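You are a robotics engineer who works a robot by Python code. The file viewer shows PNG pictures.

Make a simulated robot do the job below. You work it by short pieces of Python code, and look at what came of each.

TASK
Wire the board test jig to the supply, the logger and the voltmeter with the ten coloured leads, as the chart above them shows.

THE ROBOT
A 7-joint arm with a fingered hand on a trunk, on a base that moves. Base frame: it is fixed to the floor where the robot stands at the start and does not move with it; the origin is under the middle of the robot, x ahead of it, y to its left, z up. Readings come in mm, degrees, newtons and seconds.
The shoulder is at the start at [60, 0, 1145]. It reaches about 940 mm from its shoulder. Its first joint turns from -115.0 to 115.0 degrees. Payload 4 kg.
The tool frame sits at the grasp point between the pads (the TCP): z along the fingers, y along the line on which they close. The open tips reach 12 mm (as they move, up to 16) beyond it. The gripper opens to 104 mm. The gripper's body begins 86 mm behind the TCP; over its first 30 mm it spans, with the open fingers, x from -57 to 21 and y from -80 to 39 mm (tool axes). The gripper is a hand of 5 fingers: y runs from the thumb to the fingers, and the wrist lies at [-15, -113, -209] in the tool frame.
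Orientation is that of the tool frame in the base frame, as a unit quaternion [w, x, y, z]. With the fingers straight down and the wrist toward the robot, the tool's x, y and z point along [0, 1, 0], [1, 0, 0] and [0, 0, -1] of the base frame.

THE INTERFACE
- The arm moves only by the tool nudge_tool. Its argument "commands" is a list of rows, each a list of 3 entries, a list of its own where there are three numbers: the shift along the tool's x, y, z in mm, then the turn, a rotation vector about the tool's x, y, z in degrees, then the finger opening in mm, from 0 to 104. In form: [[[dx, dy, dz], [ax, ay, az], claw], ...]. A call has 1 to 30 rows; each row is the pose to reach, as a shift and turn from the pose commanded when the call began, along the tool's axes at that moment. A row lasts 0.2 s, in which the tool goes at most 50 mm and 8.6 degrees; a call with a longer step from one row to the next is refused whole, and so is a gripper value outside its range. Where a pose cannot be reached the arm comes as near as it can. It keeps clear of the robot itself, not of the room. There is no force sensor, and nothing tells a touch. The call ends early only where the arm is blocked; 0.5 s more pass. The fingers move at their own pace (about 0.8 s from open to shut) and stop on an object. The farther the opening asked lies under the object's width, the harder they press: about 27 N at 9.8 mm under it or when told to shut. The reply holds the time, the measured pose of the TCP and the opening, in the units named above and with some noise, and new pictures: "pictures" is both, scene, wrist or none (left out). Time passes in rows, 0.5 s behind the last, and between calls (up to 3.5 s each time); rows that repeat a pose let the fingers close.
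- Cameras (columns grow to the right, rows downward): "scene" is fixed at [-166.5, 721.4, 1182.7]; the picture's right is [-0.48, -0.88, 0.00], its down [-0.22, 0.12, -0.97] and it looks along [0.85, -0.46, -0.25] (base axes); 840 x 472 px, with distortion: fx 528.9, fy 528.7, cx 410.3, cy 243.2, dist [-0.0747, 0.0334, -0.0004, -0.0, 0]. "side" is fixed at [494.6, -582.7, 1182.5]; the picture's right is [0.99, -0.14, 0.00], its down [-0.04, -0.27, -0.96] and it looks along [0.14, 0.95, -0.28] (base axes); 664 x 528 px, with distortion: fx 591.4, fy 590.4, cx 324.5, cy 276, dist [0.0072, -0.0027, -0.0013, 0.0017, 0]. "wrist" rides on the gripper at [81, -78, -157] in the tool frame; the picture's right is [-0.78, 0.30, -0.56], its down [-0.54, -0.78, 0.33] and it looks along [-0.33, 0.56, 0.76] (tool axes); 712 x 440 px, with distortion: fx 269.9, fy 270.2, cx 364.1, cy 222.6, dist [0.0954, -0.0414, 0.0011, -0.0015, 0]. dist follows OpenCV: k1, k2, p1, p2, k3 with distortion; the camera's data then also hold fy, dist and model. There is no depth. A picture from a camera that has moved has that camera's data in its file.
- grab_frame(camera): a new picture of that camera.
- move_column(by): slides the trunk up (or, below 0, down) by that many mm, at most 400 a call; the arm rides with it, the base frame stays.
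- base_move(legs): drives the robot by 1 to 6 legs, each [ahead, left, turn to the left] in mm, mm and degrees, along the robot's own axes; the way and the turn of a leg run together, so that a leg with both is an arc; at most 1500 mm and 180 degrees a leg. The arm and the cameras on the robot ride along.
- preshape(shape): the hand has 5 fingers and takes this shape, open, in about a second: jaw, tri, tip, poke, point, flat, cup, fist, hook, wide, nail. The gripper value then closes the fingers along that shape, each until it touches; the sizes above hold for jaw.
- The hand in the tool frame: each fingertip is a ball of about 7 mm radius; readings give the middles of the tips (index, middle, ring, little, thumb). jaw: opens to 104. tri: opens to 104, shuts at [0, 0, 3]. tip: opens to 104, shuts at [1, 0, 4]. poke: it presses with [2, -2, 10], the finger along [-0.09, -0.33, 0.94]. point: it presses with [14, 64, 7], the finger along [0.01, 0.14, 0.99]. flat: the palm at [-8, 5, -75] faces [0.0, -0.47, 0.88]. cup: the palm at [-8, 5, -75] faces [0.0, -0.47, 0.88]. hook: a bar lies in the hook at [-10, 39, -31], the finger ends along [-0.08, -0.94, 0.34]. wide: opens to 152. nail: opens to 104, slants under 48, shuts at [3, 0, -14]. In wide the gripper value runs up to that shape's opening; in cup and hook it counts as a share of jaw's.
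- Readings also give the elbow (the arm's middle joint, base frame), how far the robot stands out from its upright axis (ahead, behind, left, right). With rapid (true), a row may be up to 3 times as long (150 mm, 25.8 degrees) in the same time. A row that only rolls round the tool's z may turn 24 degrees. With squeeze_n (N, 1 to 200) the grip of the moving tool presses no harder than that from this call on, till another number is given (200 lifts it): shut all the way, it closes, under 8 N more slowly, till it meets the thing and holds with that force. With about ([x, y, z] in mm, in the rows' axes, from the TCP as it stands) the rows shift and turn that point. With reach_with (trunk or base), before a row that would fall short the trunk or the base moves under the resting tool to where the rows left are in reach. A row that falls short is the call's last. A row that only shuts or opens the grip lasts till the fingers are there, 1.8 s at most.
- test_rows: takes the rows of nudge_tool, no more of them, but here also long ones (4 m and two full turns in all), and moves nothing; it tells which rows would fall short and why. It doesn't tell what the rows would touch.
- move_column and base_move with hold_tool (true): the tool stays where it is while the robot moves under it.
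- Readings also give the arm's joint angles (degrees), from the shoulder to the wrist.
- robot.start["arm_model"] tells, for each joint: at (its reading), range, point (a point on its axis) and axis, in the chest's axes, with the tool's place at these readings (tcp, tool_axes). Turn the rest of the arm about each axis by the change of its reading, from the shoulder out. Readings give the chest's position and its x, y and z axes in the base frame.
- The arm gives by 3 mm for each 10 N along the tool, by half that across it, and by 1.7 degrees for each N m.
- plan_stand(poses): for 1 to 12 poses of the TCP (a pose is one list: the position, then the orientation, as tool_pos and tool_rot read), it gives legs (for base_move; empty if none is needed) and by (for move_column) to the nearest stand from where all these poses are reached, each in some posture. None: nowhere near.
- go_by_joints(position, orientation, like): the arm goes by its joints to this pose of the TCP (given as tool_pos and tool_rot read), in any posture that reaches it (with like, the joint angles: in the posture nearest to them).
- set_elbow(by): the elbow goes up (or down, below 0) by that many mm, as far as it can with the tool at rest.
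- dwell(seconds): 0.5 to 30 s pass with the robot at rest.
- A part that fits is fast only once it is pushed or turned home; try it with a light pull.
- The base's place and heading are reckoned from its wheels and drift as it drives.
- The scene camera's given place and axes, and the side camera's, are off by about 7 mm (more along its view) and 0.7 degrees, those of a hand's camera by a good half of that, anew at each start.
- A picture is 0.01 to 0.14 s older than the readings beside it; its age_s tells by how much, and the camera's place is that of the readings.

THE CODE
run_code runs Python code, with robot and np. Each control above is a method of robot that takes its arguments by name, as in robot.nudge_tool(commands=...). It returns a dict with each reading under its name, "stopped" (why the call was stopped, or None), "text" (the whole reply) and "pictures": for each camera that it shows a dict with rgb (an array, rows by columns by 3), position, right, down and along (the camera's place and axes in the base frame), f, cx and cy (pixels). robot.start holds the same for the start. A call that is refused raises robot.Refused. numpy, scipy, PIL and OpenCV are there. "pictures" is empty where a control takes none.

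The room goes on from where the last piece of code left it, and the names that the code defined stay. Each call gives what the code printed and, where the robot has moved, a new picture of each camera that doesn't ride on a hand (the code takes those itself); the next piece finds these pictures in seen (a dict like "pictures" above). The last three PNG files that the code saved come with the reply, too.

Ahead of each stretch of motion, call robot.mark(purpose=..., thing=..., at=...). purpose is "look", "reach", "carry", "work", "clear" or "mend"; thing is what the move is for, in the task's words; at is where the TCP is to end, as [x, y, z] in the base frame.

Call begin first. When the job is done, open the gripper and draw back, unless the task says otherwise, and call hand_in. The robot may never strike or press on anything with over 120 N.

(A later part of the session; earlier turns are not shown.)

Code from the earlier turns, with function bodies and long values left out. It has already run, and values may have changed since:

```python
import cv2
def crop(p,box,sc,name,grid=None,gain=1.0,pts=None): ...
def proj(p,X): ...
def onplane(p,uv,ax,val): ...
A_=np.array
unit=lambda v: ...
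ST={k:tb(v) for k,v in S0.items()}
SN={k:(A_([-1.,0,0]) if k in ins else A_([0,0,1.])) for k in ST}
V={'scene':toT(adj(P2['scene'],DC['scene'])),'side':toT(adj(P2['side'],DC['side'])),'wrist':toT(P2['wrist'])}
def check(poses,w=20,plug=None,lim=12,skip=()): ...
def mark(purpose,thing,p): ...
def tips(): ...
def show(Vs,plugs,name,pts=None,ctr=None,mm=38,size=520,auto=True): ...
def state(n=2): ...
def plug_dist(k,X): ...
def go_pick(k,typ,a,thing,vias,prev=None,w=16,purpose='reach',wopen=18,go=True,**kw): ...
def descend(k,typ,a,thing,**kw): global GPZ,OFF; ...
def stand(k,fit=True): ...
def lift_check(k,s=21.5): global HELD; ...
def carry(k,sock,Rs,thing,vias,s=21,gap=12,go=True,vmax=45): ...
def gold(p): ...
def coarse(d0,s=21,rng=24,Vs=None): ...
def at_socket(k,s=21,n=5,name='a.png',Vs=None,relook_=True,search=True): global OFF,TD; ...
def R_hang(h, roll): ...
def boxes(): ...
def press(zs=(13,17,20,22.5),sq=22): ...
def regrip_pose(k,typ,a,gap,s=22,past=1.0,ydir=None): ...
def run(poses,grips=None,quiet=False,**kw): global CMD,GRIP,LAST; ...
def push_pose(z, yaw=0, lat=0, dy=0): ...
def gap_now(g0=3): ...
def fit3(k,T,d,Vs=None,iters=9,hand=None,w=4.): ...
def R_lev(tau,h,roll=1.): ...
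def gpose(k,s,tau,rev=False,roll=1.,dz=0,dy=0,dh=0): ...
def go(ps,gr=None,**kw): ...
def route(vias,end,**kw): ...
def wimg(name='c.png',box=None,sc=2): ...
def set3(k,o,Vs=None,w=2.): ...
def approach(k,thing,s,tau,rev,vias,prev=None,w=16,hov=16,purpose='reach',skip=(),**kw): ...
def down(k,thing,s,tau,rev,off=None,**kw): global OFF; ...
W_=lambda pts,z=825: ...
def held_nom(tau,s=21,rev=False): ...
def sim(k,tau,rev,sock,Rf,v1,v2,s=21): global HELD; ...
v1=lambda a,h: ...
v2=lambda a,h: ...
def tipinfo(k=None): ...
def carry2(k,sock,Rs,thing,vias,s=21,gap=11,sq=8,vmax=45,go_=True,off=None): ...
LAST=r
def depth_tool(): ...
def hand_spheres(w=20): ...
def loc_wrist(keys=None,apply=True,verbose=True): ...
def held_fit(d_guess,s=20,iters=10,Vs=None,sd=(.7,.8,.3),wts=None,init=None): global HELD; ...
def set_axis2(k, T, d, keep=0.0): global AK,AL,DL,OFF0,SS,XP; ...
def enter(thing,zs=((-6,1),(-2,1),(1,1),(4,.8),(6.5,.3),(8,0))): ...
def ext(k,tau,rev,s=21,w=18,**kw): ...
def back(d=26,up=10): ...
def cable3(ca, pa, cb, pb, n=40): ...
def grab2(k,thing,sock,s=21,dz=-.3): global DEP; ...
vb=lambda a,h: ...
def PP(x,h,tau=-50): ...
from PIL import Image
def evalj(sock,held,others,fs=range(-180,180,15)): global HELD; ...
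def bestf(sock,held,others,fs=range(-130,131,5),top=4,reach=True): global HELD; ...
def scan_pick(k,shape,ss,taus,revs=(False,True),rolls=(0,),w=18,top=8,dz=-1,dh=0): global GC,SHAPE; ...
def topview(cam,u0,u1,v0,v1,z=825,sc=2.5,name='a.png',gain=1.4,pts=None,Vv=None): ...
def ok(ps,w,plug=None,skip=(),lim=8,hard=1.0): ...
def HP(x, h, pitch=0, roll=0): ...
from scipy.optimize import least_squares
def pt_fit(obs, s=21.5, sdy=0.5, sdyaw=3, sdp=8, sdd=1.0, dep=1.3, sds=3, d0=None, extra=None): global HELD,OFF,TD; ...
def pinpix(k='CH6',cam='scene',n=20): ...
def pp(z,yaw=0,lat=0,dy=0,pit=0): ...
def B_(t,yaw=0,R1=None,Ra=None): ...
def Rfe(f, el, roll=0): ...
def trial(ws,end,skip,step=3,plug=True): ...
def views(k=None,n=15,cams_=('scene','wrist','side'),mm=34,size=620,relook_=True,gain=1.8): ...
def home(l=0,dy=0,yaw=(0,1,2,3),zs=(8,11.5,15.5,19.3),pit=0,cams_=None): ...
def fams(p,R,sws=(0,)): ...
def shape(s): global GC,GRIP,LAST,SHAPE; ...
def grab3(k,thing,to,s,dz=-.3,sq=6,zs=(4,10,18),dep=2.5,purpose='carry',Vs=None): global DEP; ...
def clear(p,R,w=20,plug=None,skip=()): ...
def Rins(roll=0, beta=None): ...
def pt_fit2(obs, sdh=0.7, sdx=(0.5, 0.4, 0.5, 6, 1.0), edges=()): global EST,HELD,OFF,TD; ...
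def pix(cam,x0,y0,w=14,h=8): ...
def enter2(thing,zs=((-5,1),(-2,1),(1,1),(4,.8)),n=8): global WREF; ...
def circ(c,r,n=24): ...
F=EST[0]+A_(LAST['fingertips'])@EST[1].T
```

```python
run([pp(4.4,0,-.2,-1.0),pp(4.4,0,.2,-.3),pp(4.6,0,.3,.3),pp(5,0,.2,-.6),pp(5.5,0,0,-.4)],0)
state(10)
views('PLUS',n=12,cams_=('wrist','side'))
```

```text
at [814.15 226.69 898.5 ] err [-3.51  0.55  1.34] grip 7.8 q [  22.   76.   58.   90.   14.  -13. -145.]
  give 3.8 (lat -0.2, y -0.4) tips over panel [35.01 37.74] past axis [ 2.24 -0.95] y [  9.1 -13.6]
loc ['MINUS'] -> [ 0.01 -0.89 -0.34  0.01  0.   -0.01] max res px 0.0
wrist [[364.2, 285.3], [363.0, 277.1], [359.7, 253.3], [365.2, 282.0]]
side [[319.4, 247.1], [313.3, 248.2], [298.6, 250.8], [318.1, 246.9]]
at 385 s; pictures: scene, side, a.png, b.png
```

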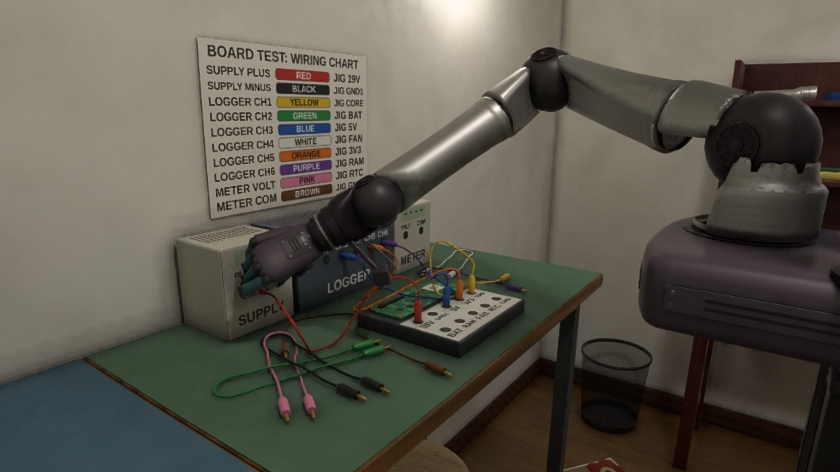

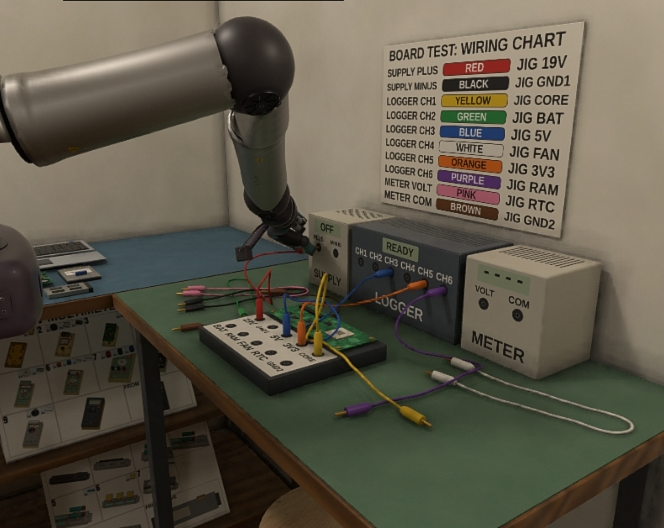

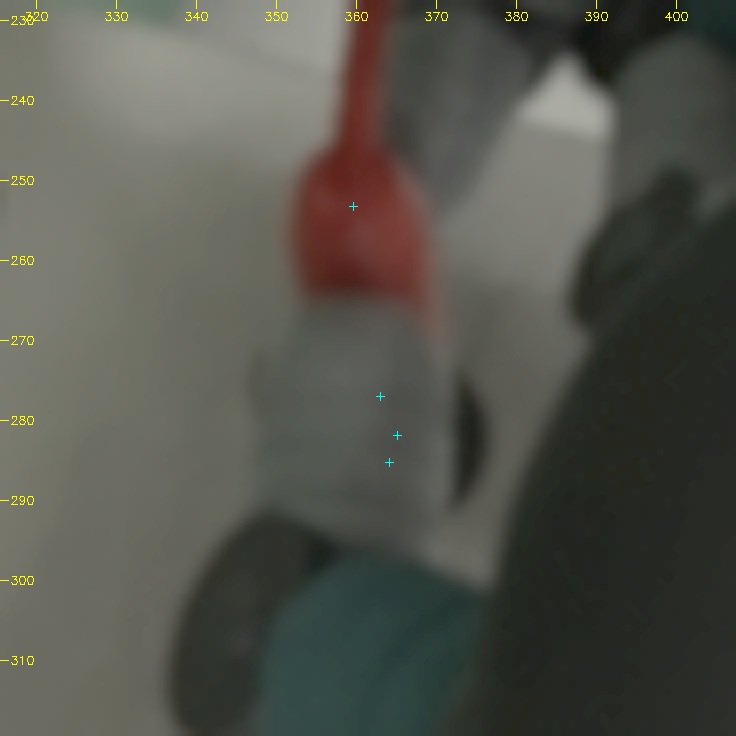

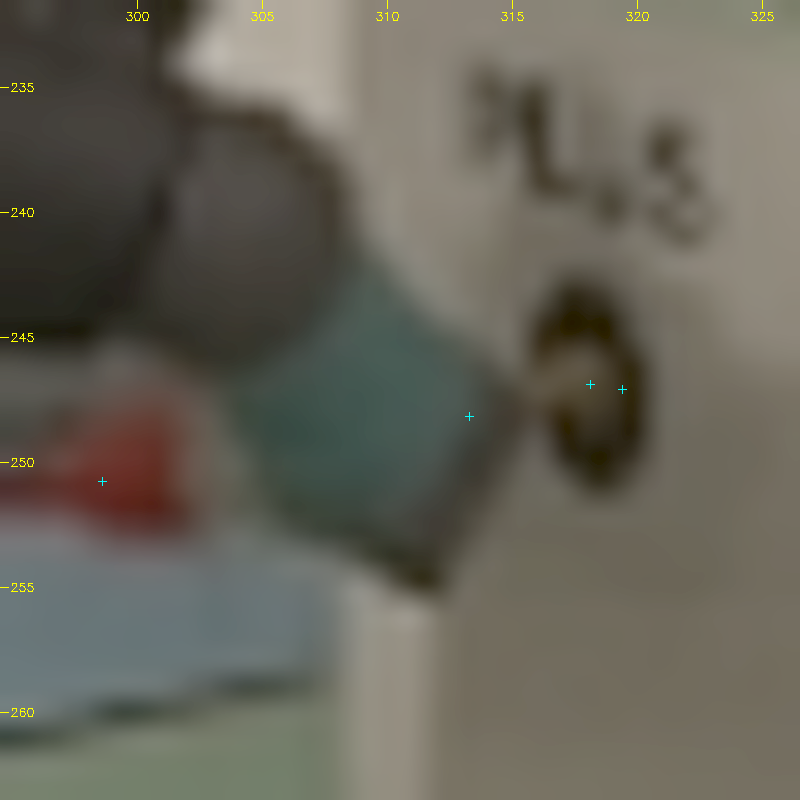

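```python
c=[]
for k,v in list(globals().items()):
    if isinstance(v,dict) and 'side' in v and isinstance(v['side'],dict) and 'rgb' in v['side']: c.append((k,v['side']['rgb'].dtype))
    elif isinstance(v,dict) and 'rgb' in v and v['rgb'].shape[0]==528: c.append((k,'single',v['rgb'].dtype))
    elif isinstance(v,np.ndarray) and v.shape==(528,664,3): c.append((k,'arr',v.dtype))
print(c)
```

```text
[('seen', dtype('uint8')), ('P0', dtype('uint8')), ('C0', dtype('uint8')), ('P1', dtype('uint8')), ('sT', 'single', dtype('uint8')), ('P2', dtype('uint8')), ('P', dtype('uint8')), ('RAW', dtype('uint8')), ('V', dtype('uint8')), ('CF', dtype('uint8')), ('VR', dtype('uint8')), ('Vt', dtype('uint8')), ('Vhome', dtype('uint8')), ('Ps', 'single', dtype('uint8')), ('VS', dtype('uint8'))]
at 385 s; pictures: none, as the robot has not moved
```

```python
def up(im,box,sc=40,lo=None,hi=None):
    x0,y0,x1,y1=box; c=im[y0:y1,x0:x1].astype(np.float32); c=cv2.resize(c,None,fx=sc,fy=sc,interpolation=cv2.INTER_LANCZOS4)
    return np.clip((c-lo)/(hi-lo)*255,0,255).astype('uint8')
box=(311,240,325,254)
cur=np.mean([robot.grab_frame(camera='side')['pictures']['side']['rgb'].astype(float) for i in range(30)],0)
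ims=[]
for nm in ['P0','P1','P2','Vhome','VS']:
    im=globals()[nm]['side']['rgb'].astype(float); ims.append(up(im,box,16,0,130))
ims.append(up(cur,box,16,0,130))
Image.fromarray(np.hstack(ims)).save('a.png')
ref=np.mean([globals()[n]['side']['rgb'].astype(float) for n in ['P0','P1','Vhome']],0)
np.set_printoptions(linewidth=200)
print(np.arange(313,323))
for y in range(242,253): print(y,ref[y,313:323].mean(1).round().astype(int),cur[y,313:323].mean(1).round().astype(int),(cur[y,313:323,0]-cur[y,313:323,2]).round().astype(int))
```

```text
[313 314 315 316 317 318 319 320 321 322]
242 [101 101 102 104  93  92 102 105 103 101] [67 61 54 52 47 45 49 58 71 76] [18 18 17 15 14 13 14 15 17 18]
243 [101 101 104  97  46  41  69 101 102 101] [66 58 54 48 21 19 33 51 58 64] [16 17 16 13 11 10 12 14 16 18]
244 [101 102 105  62  22  19  32  81 103 100] [66 58 54 29  8  7 14 40 52 56] [12 14 14 12 10  9 10 12 15 17]
245 [101 102 107  38  20  24  23  65 102 101] [45 53 53 16  9 10  8 31 53 56] [ 6 11 13 13 12 11 10 11 14 16]
246 [101 103 108  36  23  35  25  36  93 101] [34 35 46 24 28 32 15 15 48 55] [ 1  8 13 16 17 16 13 12 13 16]
247 [101 102 107  37  20  29  28  29  93 102] [33 25 27 35 31 26 16 11 45 53] [-1  5 12 17 19 18 14 12 13 15]
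248 [100 101 105  54  23  38  30  27  93 102] [31 22 19 24 12 17 13 10 45 52] [-2  4  9 14 15 13 11 11 13 15]
249 [100 100 104  95  28  24  22  29  92 102] [24 20 22 33  8 10  8 11 44 49] [ 0  5  8 10 10  9  8 10 13 15]
250 [100 100 102 105  47  19  20  49  97 101] [19 19 32 46 19  7  8 23 46 49] [ 3  7 10 11 10  9  8 11 13 15]
251 [100 100 101 103  97  51  45  83 102  99] [20 24 41 49 44 22 20 39 50 49] [ 6  9 12 13 12 11 11 13 14 16]
252 [100 100 100 101 103 102 100 101 100  99] [23 34 46 48 48 46 46 48 49 49] [ 8 11 13 14 14 14 14 14 15 16]
at 385 s; pictures: a.png
```

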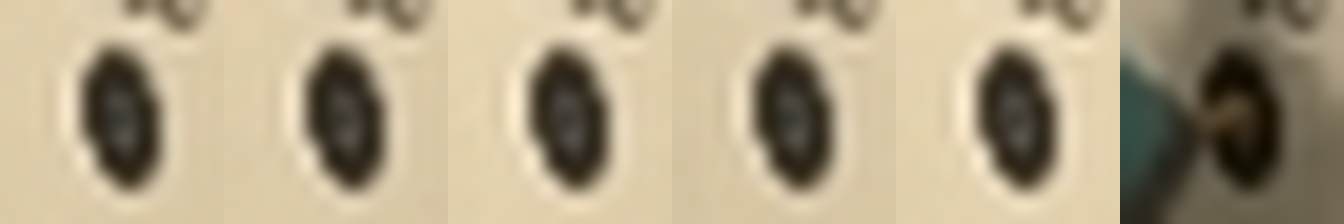

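```python
REFS=ref.copy()
def sidediff(k='PLUS',n=30,x0=None,y0=None):
    cur=np.mean([robot.grab_frame(camera='side')['pictures']['side']['rgb'].astype(float) for i in range(n)],0)
    c=proj(V['side'],ST[k])[0]; x0,y0=int(round(c[0]))-5,int(round(c[1]))-4
    a=cur[y0:y0+9,x0:x0+10].mean(2); b=REFS[y0:y0+9,x0:x0+10].mean(2); s=np.median((a/b)[:,7:]); print('centre',c,'scale %.2f'%s); print('   ',np.arange(x0,x0+10))
    for i in range(9): print(y0+i,(a[i]-s*b[i]).round().astype(int),a[i].round().astype(int))
    return cur
run([pp(1,0,0,-.4),pp(-.5,0,1.0,-.4)],0)
state(10); cur=sidediff()
views('PLUS',n=12,cams_=('wrist','side'))
```

```text
at [812.15 225.33 897.9 ] err [ 0.49 -0.8   1.74] grip 6.5 q [  23.   76.   58.   90.   14.  -13. -145.]
  give -0.1 (lat -0.1, y -1.5) tips over panel [37.08 38.31] past axis [2.2  0.64] y [  7.09 -15.01]
centre [318.13 246.87] scale 0.51
    [313 314 315 316 317 318 319 320 321 322]
243 [20 16  3 -2 -1 -2  0  7 15 21] [71 67 56 47 22 19 35 59 67 73]
244 [19 13  3 -1 -2 -2 -1  3  6 15] [71 65 56 30  9  8 15 45 59 66]
245 [13  9  1 -2 -2 -2 -1  0 -1  5] [65 62 55 17  8 10 11 33 51 56]
246 [-13  -2  -1  -2  -2  -3  -3  -3  -1   3] [39 51 54 16  9 15 10 15 46 55]
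247 [-21 -24 -15   0   3  -3  -2  -3  -2   2] [30 28 39 19 13 11 12 12 46 54]
248 [-20 -31 -30   3  17   6   7   1  -3   1] [31 21 23 31 29 26 23 15 44 53]
249 [-25 -32 -30 -11  13   9   2  -4  -2   0] [26 20 23 38 27 22 13 11 45 52]
250 [-31 -33 -18  -7   4  -3  -5  -5  -2   0] [20 19 34 46 28  7  5 20 48 51]
251 [-32 -24  -8  -5  -7  -6  -4  -2   0   0] [19 27 44 48 42 20 20 40 51 51]
loc ['MINUS'] -> [ 0.01 -0.86 -0.36  0.01  0.   -0.01] max res px 0.0
wrist [[364.2, 285.3], [363.0, 277.1], [359.7, 253.3], [367.1, 282.0]]
side [[318.9, 247.8], [312.7, 248.9], [298.0, 251.6], [318.1, 246.9]]
at 386 s; pictures: scene, side, a.png, b.png
```

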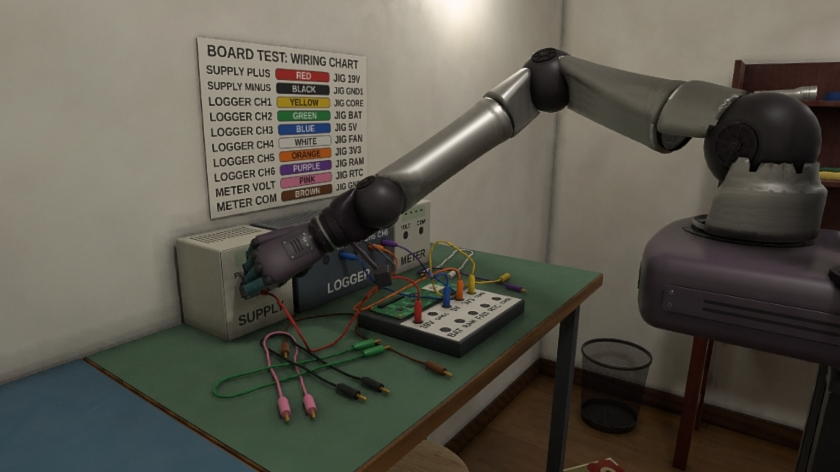

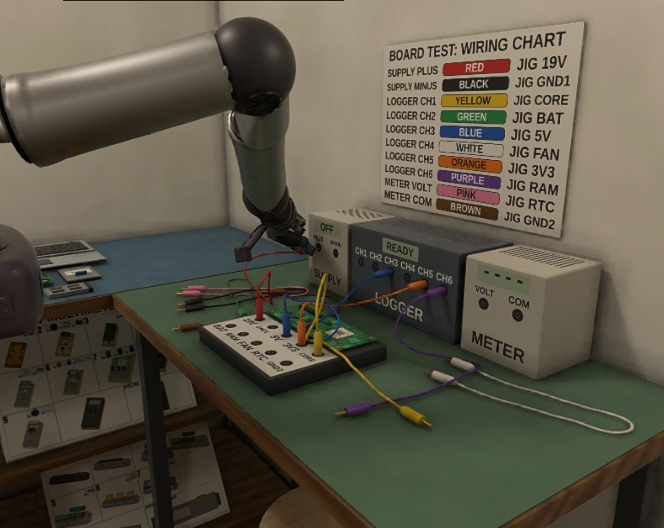

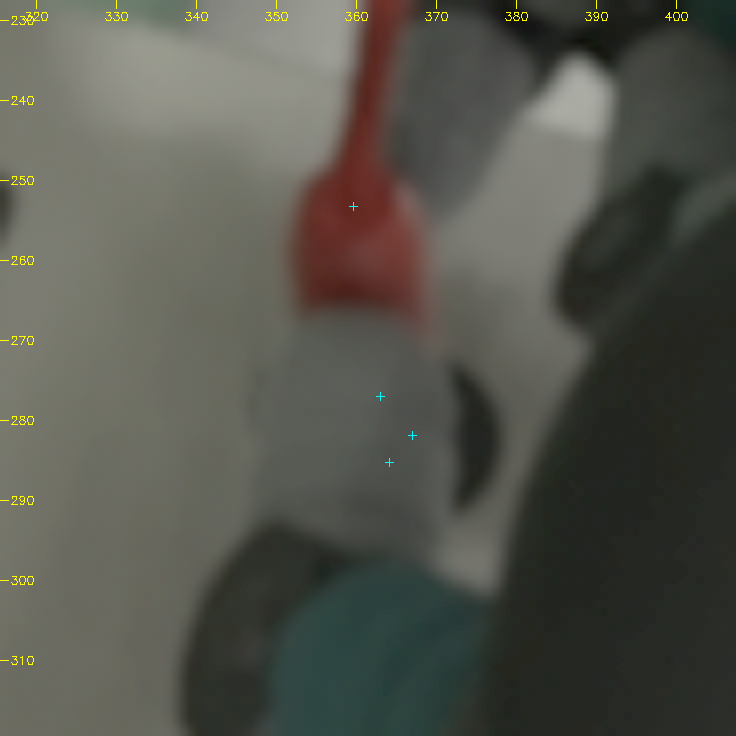

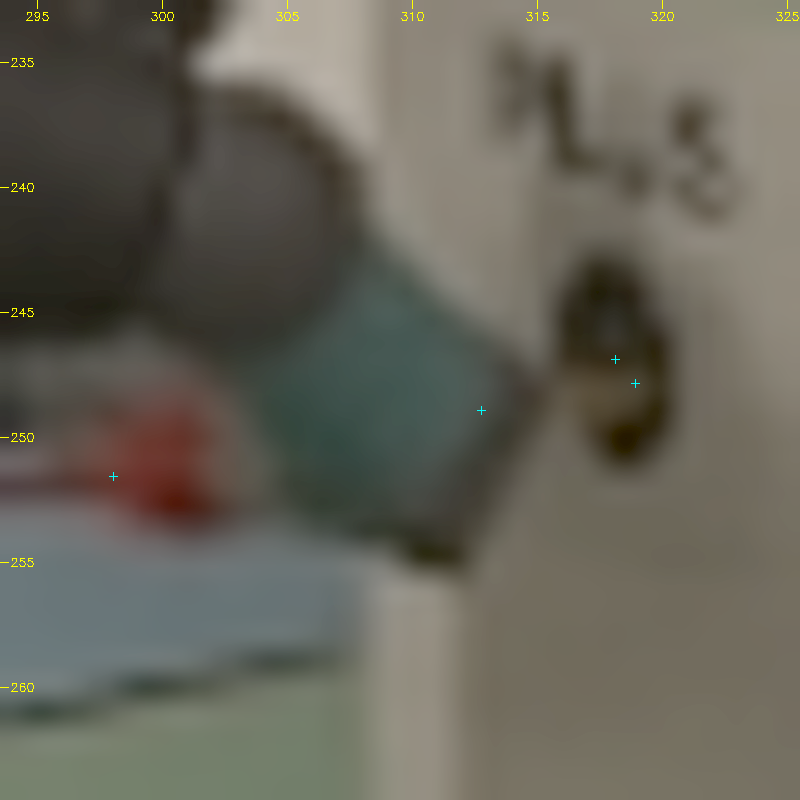

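```python
from scipy.ndimage import gaussian_filter
def psf_down(img,ss,sg,am,sg2):
    a=gaussian_filter(img,sg*ss); h,w=a.shape; a=a.reshape(h//ss,ss,w//ss,ss).mean((1,3)); return a+am*(a-gaussian_filter(a,sg2,mode='nearest'))
def grid_(x0,y0,w,h,ss=8):
    xs=x0-.5+(np.arange(w*ss)+.5)/ss; ys=y0-.5+(np.arange(h*ss)+.5)/ss; return np.meshgrid(xs,ys)
def sock_img(cam,k,X,Y,dx,dy,lv,rr):
    c=proj(V[cam],ST[k])[0]; n=SN[k]; e1=unit(np.cross(n,[0,1,0.])); e2=np.cross(n,e1)
    J=np.c_[proj(V[cam],ST[k]+e1)[0]-c,proj(V[cam],ST[k]+e2)[0]-c]; q=np.stack([X-c[0]-dx,Y-c[1]-dy],-1)@np.linalg.inv(J).T; r=np.linalg.norm(q,axis=-1)
    st=lambda t:np.clip(t/.35+.5,0,1)
    return lv[0]+(lv[1]-lv[0])*st(rr[0]-r)+(lv[2]-lv[1])*st(rr[1]-r)+(lv[3]-lv[2])*st(rr[2]-r)
x0,y0,w,h=312,240,13,15; X,Y=grid_(x0,y0,w,h); obs=REFS[y0:y0+h,x0:x0+w].mean(2); msk=np.ones((h,w),bool); msk[:2]=False; msk[:3,8:]=False
f_=lambda x:(psf_down(sock_img('side','PLUS',X,Y,x[0],x[1],[x[2],x[3],x[4],x[3]],[x[5],3.75,2.]),8,x[6],x[7],1.0)-obs)[msk]
r=least_squares(f_,[0,0,101,22,45,9,.35,.3]); print(r.x,np.sqrt(np.mean(r.fun**2)))
SIDEP=r.x.copy()
print(A_(LAST['fingertips'])[[0,4]], V['side']['right'],V['side']['down'])
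```

```text
[ 0.02  0.05 99.49 28.16 37.43  9.02  0.38  0.58] 2.489911859094657
[[  3.2   9.2 -12.9]
 [  2.4 -12.9 -14.8]] [ 0.82 -0.57 -0.01] [-0.17 -0.23 -0.96]
at 386 s; pictures: none, as the robot has not moved
```

```python
def side_pin(k,cur,xmin=-2,g0=(0,0),cam='side',P_=None,ref=None,name='c.png'):
    P_=SIDEP if P_ is None else P_; ref=REFS if ref is None else ref
    c=proj(V[cam],ST[k])[0]; x0,y0,w,h=int(round(c[0]))-7,int(round(c[1]))-7,15,15; X,Y=grid_(x0,y0,w,h)
    ax=unit(proj(V[cam],ST[k]+SN[k]*10)[0]-c); rp=2*V[cam]['f']/((ST[k]-V[cam]['position'])@V[cam]['along'])
    bg=sock_img(cam,k,X,Y,P_[0],P_[1],[P_[2],P_[3],P_[4],P_[3]],[P_[5],3.75,2.]); b0=psf_down(bg,8,P_[6],P_[7],1.); rf=ref[y0:y0+h,x0:x0+w].mean(2); ob=cur[y0:y0+h,x0:x0+w].mean(2)
    xs,ys=np.meshgrid(np.arange(x0,x0+w),np.arange(y0,y0+h)); m=(xs>=round(c[0])+xmin)&(xs<=c[0]+3.5)&(np.abs(ys-c[1])<=4.6)
    def mod(x):
        q=np.stack([X-c[0]-x[0],Y-c[1]-x[1]],-1); t=np.maximum(q@ax,0); v=q-t[...,None]*ax; al=np.clip((rp-np.linalg.norm(v,axis=-1))*8+.5,0,1)
        sh=x[2]+x[4]*(X-c[0])/5+x[5]*(Y-c[1])/5; shl=x[2]+x[4]*(xs-c[0])/5+x[5]*(ys-c[1])/5
        return psf_down(bg*sh*(1-al)+al*(x[3]-x[6]*v[...,1]),8,P_[6],P_[7],1.)+(rf-b0)*shl
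    r=least_squares(lambda x:np.r_[(mod(x)-ob)[m],x[6]/4],[g0[0],g0[1],.5,28,0,0,0]); sd=np.sqrt(np.mean(r.fun**2)); C=np.linalg.inv(r.jac.T@r.jac)*sd**2
    print('ball centre px',r.x[:2],'sd',np.sqrt(np.diag(C))[:2],'rest',r.x[2:],'rms %.1f'%sd)
    Image.fromarray(np.hstack([up(np.dstack([a]*3),(0,0,w,h),30,0,70) for a in (ob,mod(r.x))])).save(name)
    return r.x[:2]
def lat_from(k,px,gap,cam='side'):
    c=proj(V[cam],ST[k])[0]; X=onplane(V[cam],[c+px],0,ST[k][0]-gap-2)[0]; print('tip left %.1f up %.1f (gap %.1f)'%(X[1]-ST[k][1],X[2]-ST[k][2],gap)); return X-ST[k]
px=side_pin('PLUS',cur,g0=(0,1.5)); lat_from('PLUS',px,.7); lat_from('PLUS',px,2)
```

```text
ball centre px [-0.08  1.39] sd [0.19 0.12] rest [ 0.49 28.43  0.05 -0.05 -0.41] rms 2.9
tip left -3.7 up -1.8 (gap 0.7)
tip left -5.6 up -1.2 (gap 2.0)
at 386 s; pictures: c.png
```

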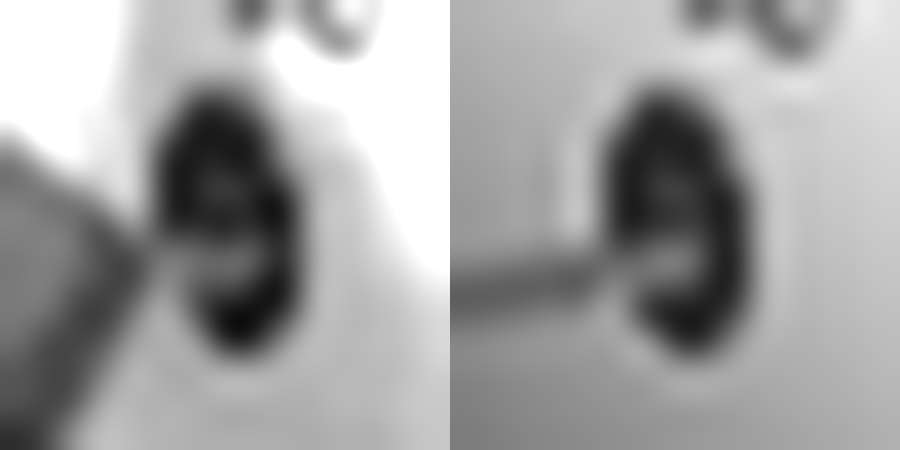

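```python
run([pp(-1.2,0,0,1.2),pp(-1,0,-.8,2.6)],0)
state(10); cur=sidediff(); gap=(tips()-ST[AK]).mean(0)@SN[AK]-37.1
px=side_pin('PLUS',cur,g0=(-1,0)); lat_from('PLUS',px,gap); print(A_(LAST['fingertips'])[[0,4]])
```

```text
at [810.51 228.13 899.3 ] err [-0.65 -1.03  1.34] grip 6.6 q [  23.   76.   58.   91.   14.  -14. -144.]
  give 1.4 (lat 0.7, y -1.2) tips over panel [39.13 40.34] past axis [ 1.16 -0.41] y [ 10.38 -11.72]
centre [318.13 246.87] scale 0.57
    [313 314 315 316 317 318 319 320 321 322]
243 [ 7  1 -3 -3 -3 -2  7 18 22 25] [65 59 56 52 24 22 47 76 81 83]
244 [ 2 -3 -5 -3 -3 -3  1 11 21 25] [61 56 55 32  9  8 19 58 80 82]
245 [ -1  -7 -10  -6  -3  -2  -1   4  12  16] [57 52 52 16  9 11 12 41 71 74]
246 [ -2  -9 -12  -7   1  -3  -3  -1   5   9] [55 50 50 14 14 18 11 19 58 67]
247 [-28 -19 -20  -1  10  -2  -4  -3   0   4] [30 40 41 21 21 15 12 14 53 63]
248 [-38 -31 -31  -4  11  -3  -6  -4  -3   1] [19 27 29 27 24 19 11 12 50 60]
249 [-35 -23 -21 -17  -5  -4  -5  -4  -5  -3] [23 35 39 37 11 10  7 13 48 55]
250 [-27 -13 -14 -16  -9  -5  -3  -4  -5  -4] [30 45 45 44 18  6  8 24 51 54]
251 [-11  -9 -11 -12 -10  -6  -5  -7  -6  -4] [46 49 47 48 45 24 21 41 53 53]
ball centre px [-1.49  0.52] sd [0.45 0.33] rest [ 0.54 26.58  0.15 -0.13 -4.07] rms 3.4
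tip left -1.5 up -0.1 (gap 2.6)
[[  3.2   9.2 -12.9]
 [  2.4 -12.9 -14.8]]
at 387 s; pictures: scene, side, c.png
```

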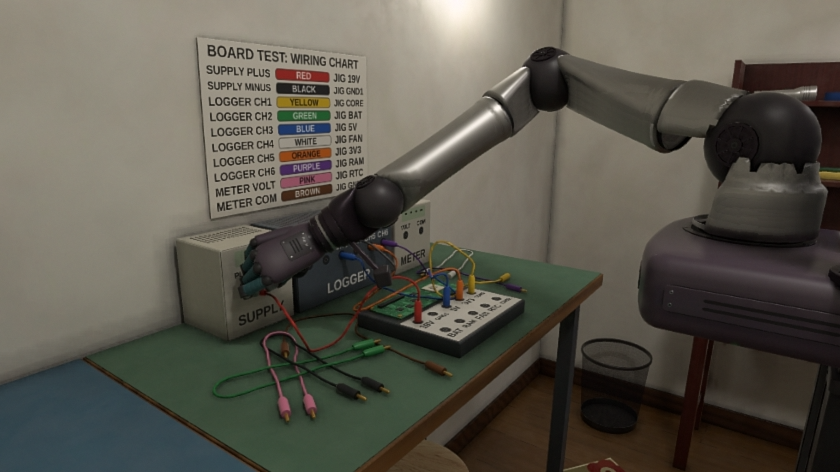

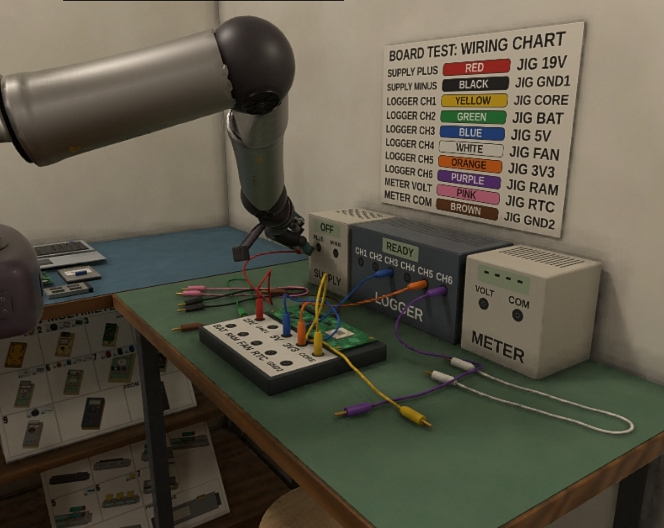

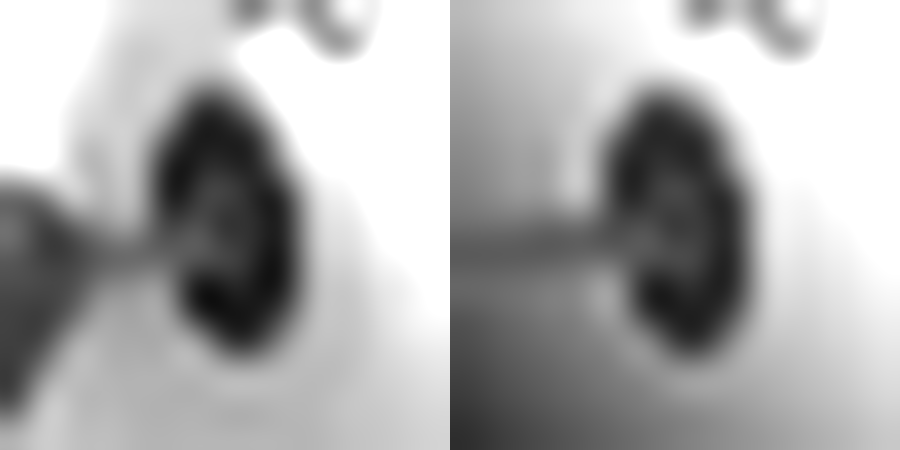

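```python
run([pp(.6,0,-1.0,2.8)],0)
state(12); cur=sidediff(); gap=(tips()-ST[AK]).mean(0)@SN[AK]-37.1
px=side_pin('PLUS',cur,g0=(-1,0)); lat_from('PLUS',px,gap); print(A_(LAST['fingertips'])[[0,4]])
```

```text
at [812.56 228.91 898.  ] err [-0.2  -0.45 -0.16] grip 6.6 q [  22.   76.   58.   90.   14.  -13. -144.]
  give 0.7 (lat 0.5, y -1.6) tips over panel [36.83 38.04] past axis [ 0.75 -0.83] y [ 10.25 -11.84]
centre [318.13 246.87] scale 0.51
    [313 314 315 316 317 318 319 320 321 322]
243 [ 1  0  0 -1 -2 -2  1  9 15 21] [52 52 53 48 21 19 36 60 67 72]
244 [ 1  0  1 -2 -3 -3 -1  4  8 14] [52 52 55 30  8  7 15 45 61 65]
245 [-3 -1 -3 -4 -4 -3 -2  2  6  9] [49 52 51 15  7  9 10 35 57 60]
246 [-23 -13  -6   2   5   5   0  -2   2   5] [28 39 49 20 17 23 13 16 50 57]
247 [-32 -30 -17  12  19  13   0  -4   0   3] [19 23 37 31 29 28 15 11 47 55]
248 [-34 -35 -27   3  10   1  -3  -5  -1   2] [17 17 26 30 22 21 12  9 46 54]
249 [-34 -25 -11  -8  -4  -4  -4  -3  -1   0] [17 26 42 40 10  9  7 12 45 52]
250 [-31 -13  -3  -6  -7  -5  -3  -2  -2  -1] [20 38 49 47 17  5  7 23 48 50]
251 [-23  -5  -3  -5  -6  -4  -3  -3  -2   0] [27 46 48 48 44 22 20 40 50 50]
ball centre px [-0.75  0.06] sd [0.13 0.13] rest [ 0.49 31.25  0.08 -0.06 -3.2 ] rms 2.4
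tip left -0.7 up 0.4 (gap 0.3)
[[  3.2   9.2 -12.9]
 [  2.4 -12.9 -14.8]]
at 388 s; pictures: scene, side, c.png
```

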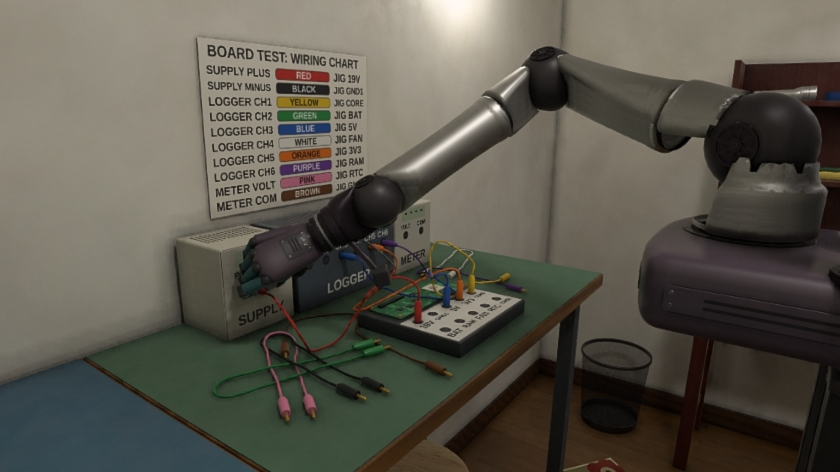

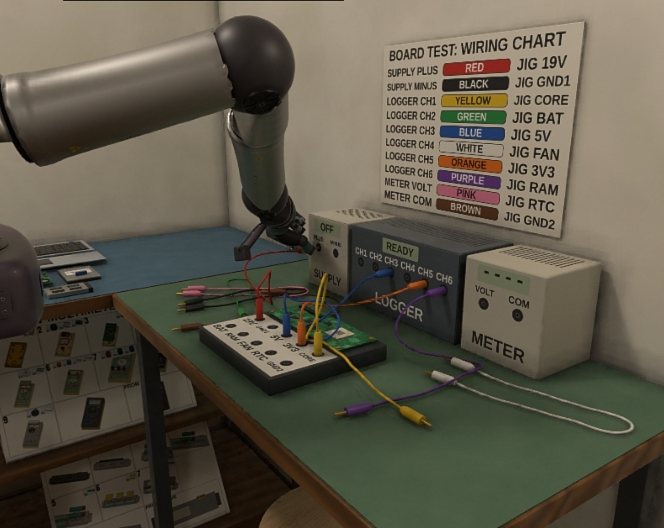

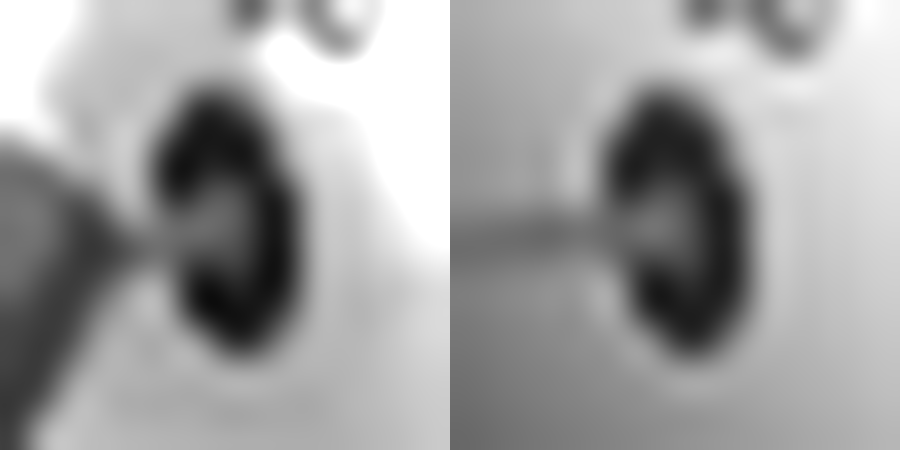

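```python
run([pp(.7,0,-1.0,3.5),pp(1.8,0,-1.0,3.5),pp(3.2,0,-1.0,3.5),pp(5,0,-1.0,3.5)],0)
state(10); cur=sidediff(); print(A_(LAST['fingertips'])[[0,4]])
views('PLUS',n=6,cams_=('wrist','side'))
```

```text
at [817.43 229.99 899.2 ] err [ 0.26 -0.07  1.04] grip 6.8 q [  22.   76.   57.   89.   14.  -13. -144.]
  give 0.2 (lat 0.4, y -1.4) tips over panel [33.33 34.48] past axis [ 0.63 -0.07] y [ 11.61 -12.38]
centre [318.13 246.87] scale 0.47
    [313 314 315 316 317 318 319 320 321 322]
243 [ 2  0 -1 -1 -2 -2 -1  0  0  4] [49 48 48 45 20 18 31 47 48 51]
244 [-4 -1 -1 -1 -2 -2 -2  0  0  3] [43 47 48 28  8  7 13 38 49 50]
245 [-14 -15  -8  -2  -1  -1  -2   0   1   5] [33 33 42 15  8 10  8 31 49 53]
246 [-13 -19 -27  -3   9  11   0  -2   3   4] [34 29 23 14 20 28 12 14 47 52]
247 [-14 -20 -29   4  22  12   2  -2   2   3] [33 28 21 21 31 26 15 11 45 51]
248 [-16 -23 -30  -4   8  -1   0  -2   1   2] [31 24 19 21 19 17 14 11 45 50]
249 [-19 -27 -29 -14  -2  -1  -1  -2   0   0] [27 20 20 30 11 10  9 11 43 47]
250 [-27 -28 -23  -9  -3  -2  -1  -2  -2  -1] [20 19 25 40 19  7  8 21 44 46]
251 [-28 -27 -12  -5  -3  -3  -2  -2  -1  -1] [19 20 35 43 43 21 19 37 47 46]
[[  4.1   9.6 -14. ]
 [  3.9 -14.4 -15.3]]
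loc ['MINUS'] -> [-0.02 -1.14 -0.56  0.02  0.01 -0.01] max res px 0.1
wrist [[364.2, 285.3], [363.0, 277.1], [359.7, 253.3], [363.3, 283.6]]
side [[319.9, 246.4], [313.8, 247.5], [299.1, 250.0], [318.1, 246.9]]
at 390 s; pictures: scene, side, a.png, b.png
```

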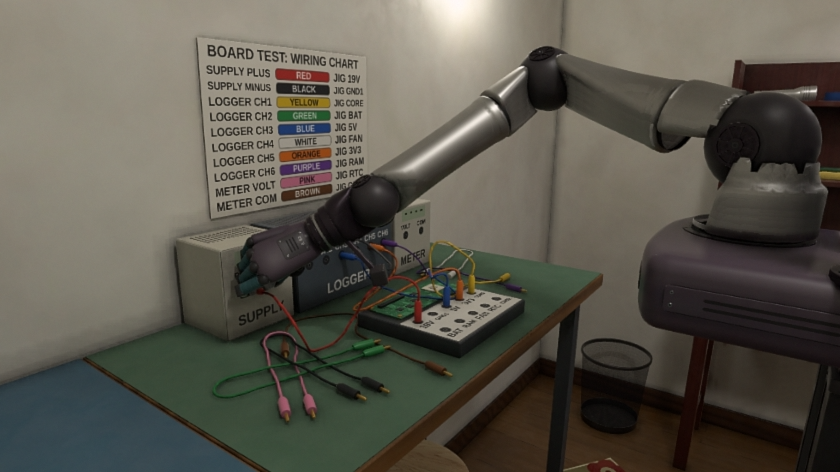

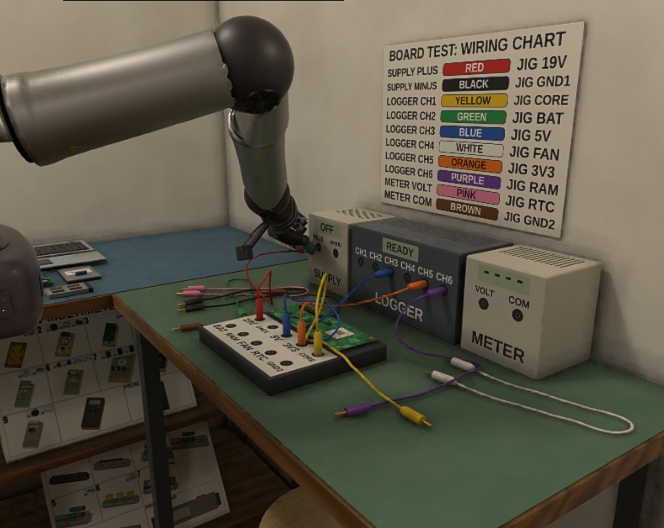

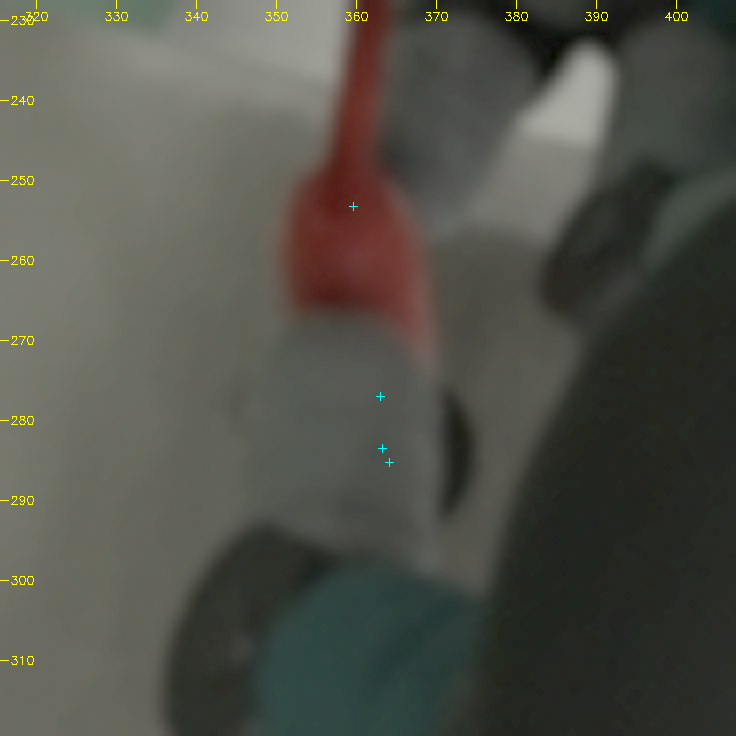

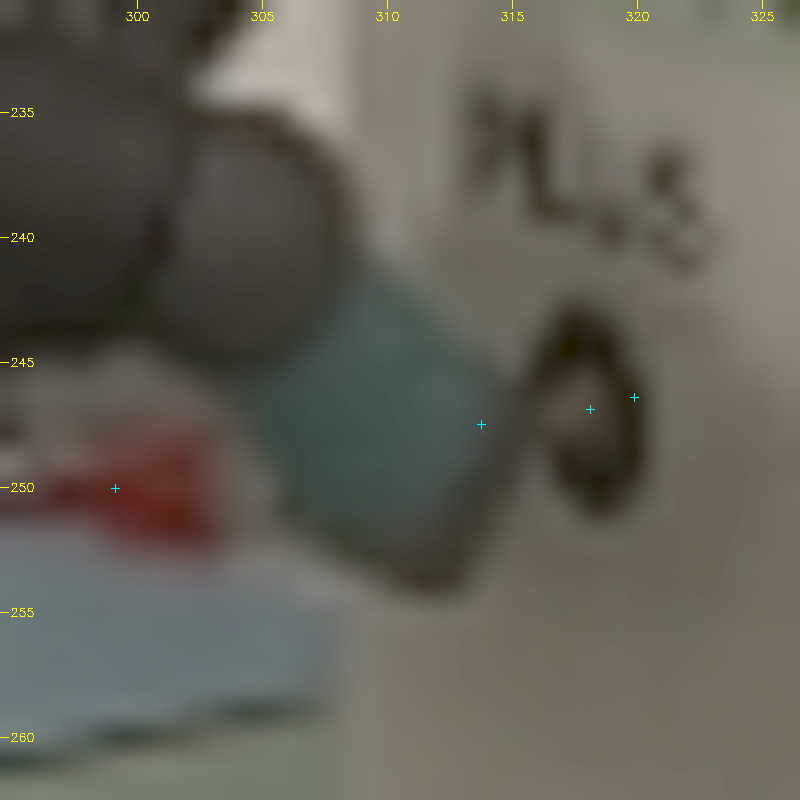

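```python
print(check([pp(17,3,-1,3.2)],10,lim=14))
home(-1.0,3.2,zs=(8.5,12,16.5,20.5))
```

```text
{('instr', 'lit'): (6.3, 0), ('instr', 'ring'): (9.0, 0), ('instr', 'thumb'): (13.3, 0), ('instr', 'index'): (13.9, 0)}
at [829.91 229.36 900.1 ] err [-2.74 -1.09  1.94] grip 7.6 q [  22.   77.   57.   85.   13.   -7. -145.]
  give 3.3 (lat -0.3, y -2.0) tips over panel [22.01 21.73] past axis [ 1.6  -1.68] y [ 11.71 -11.4 ]
at 391 s; pictures: scene, side, a.png
```

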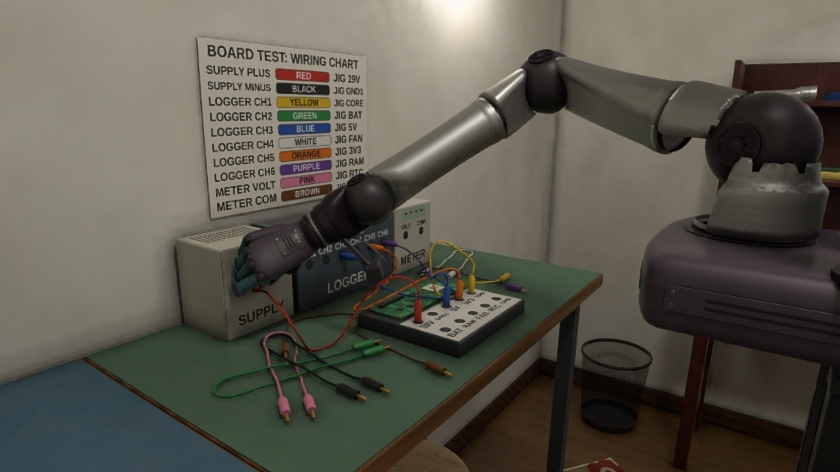

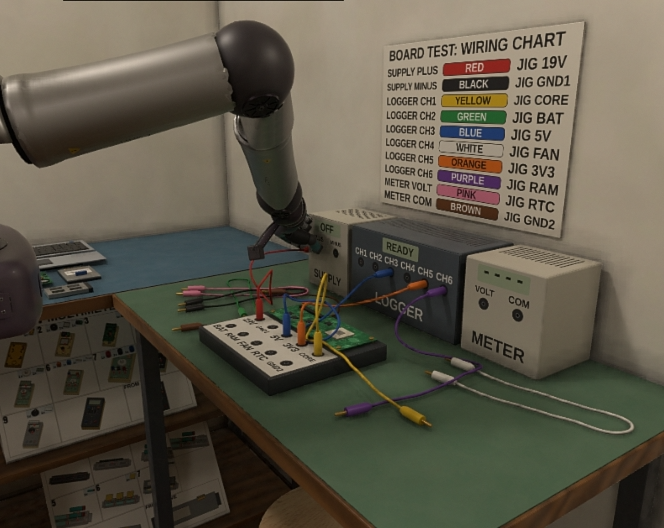

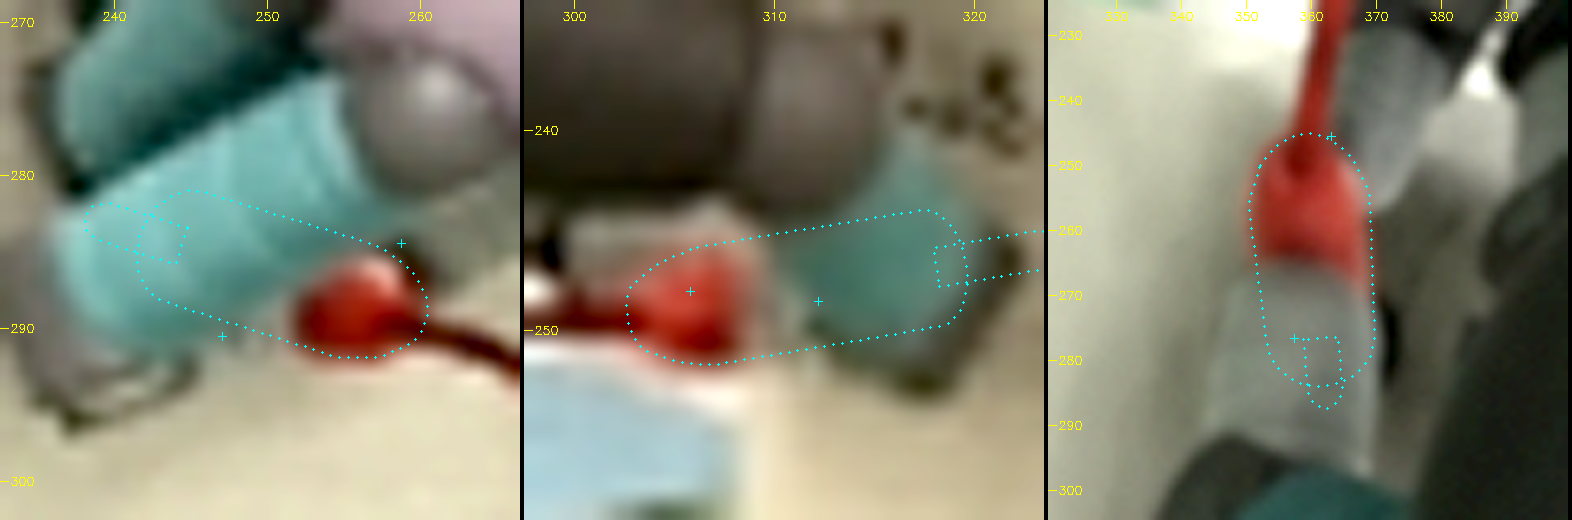

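```python
run([pp(16.5,1.5,-1,3.2),pp(14.8,1,-1,3.2)],0); state(8)
show(V,[(ST[AK]-SN[AK]*15,-SN[AK])],'a.png',tips(),mm=28,ctr=ST[AK]+SN[AK]*16,size=480)
topview('scene',470,840,60,440,z=825,sc=2.6,name='b.png')
wimg('c.png')
```

```text
at [829.61 227.84 899.  ] err [ 2.65 -2.15  0.84] grip 6.5 q [  21.   77.   57.   86.   13.  -10. -144.]
  give -1.7 (lat -0.1, y -2.0) tips over panel [21.62 21.04] past axis [ 0.75 -0.62] y [ 11.35 -11.84]
at 392 s; pictures: scene, side, a.png, b.png, c.png
```

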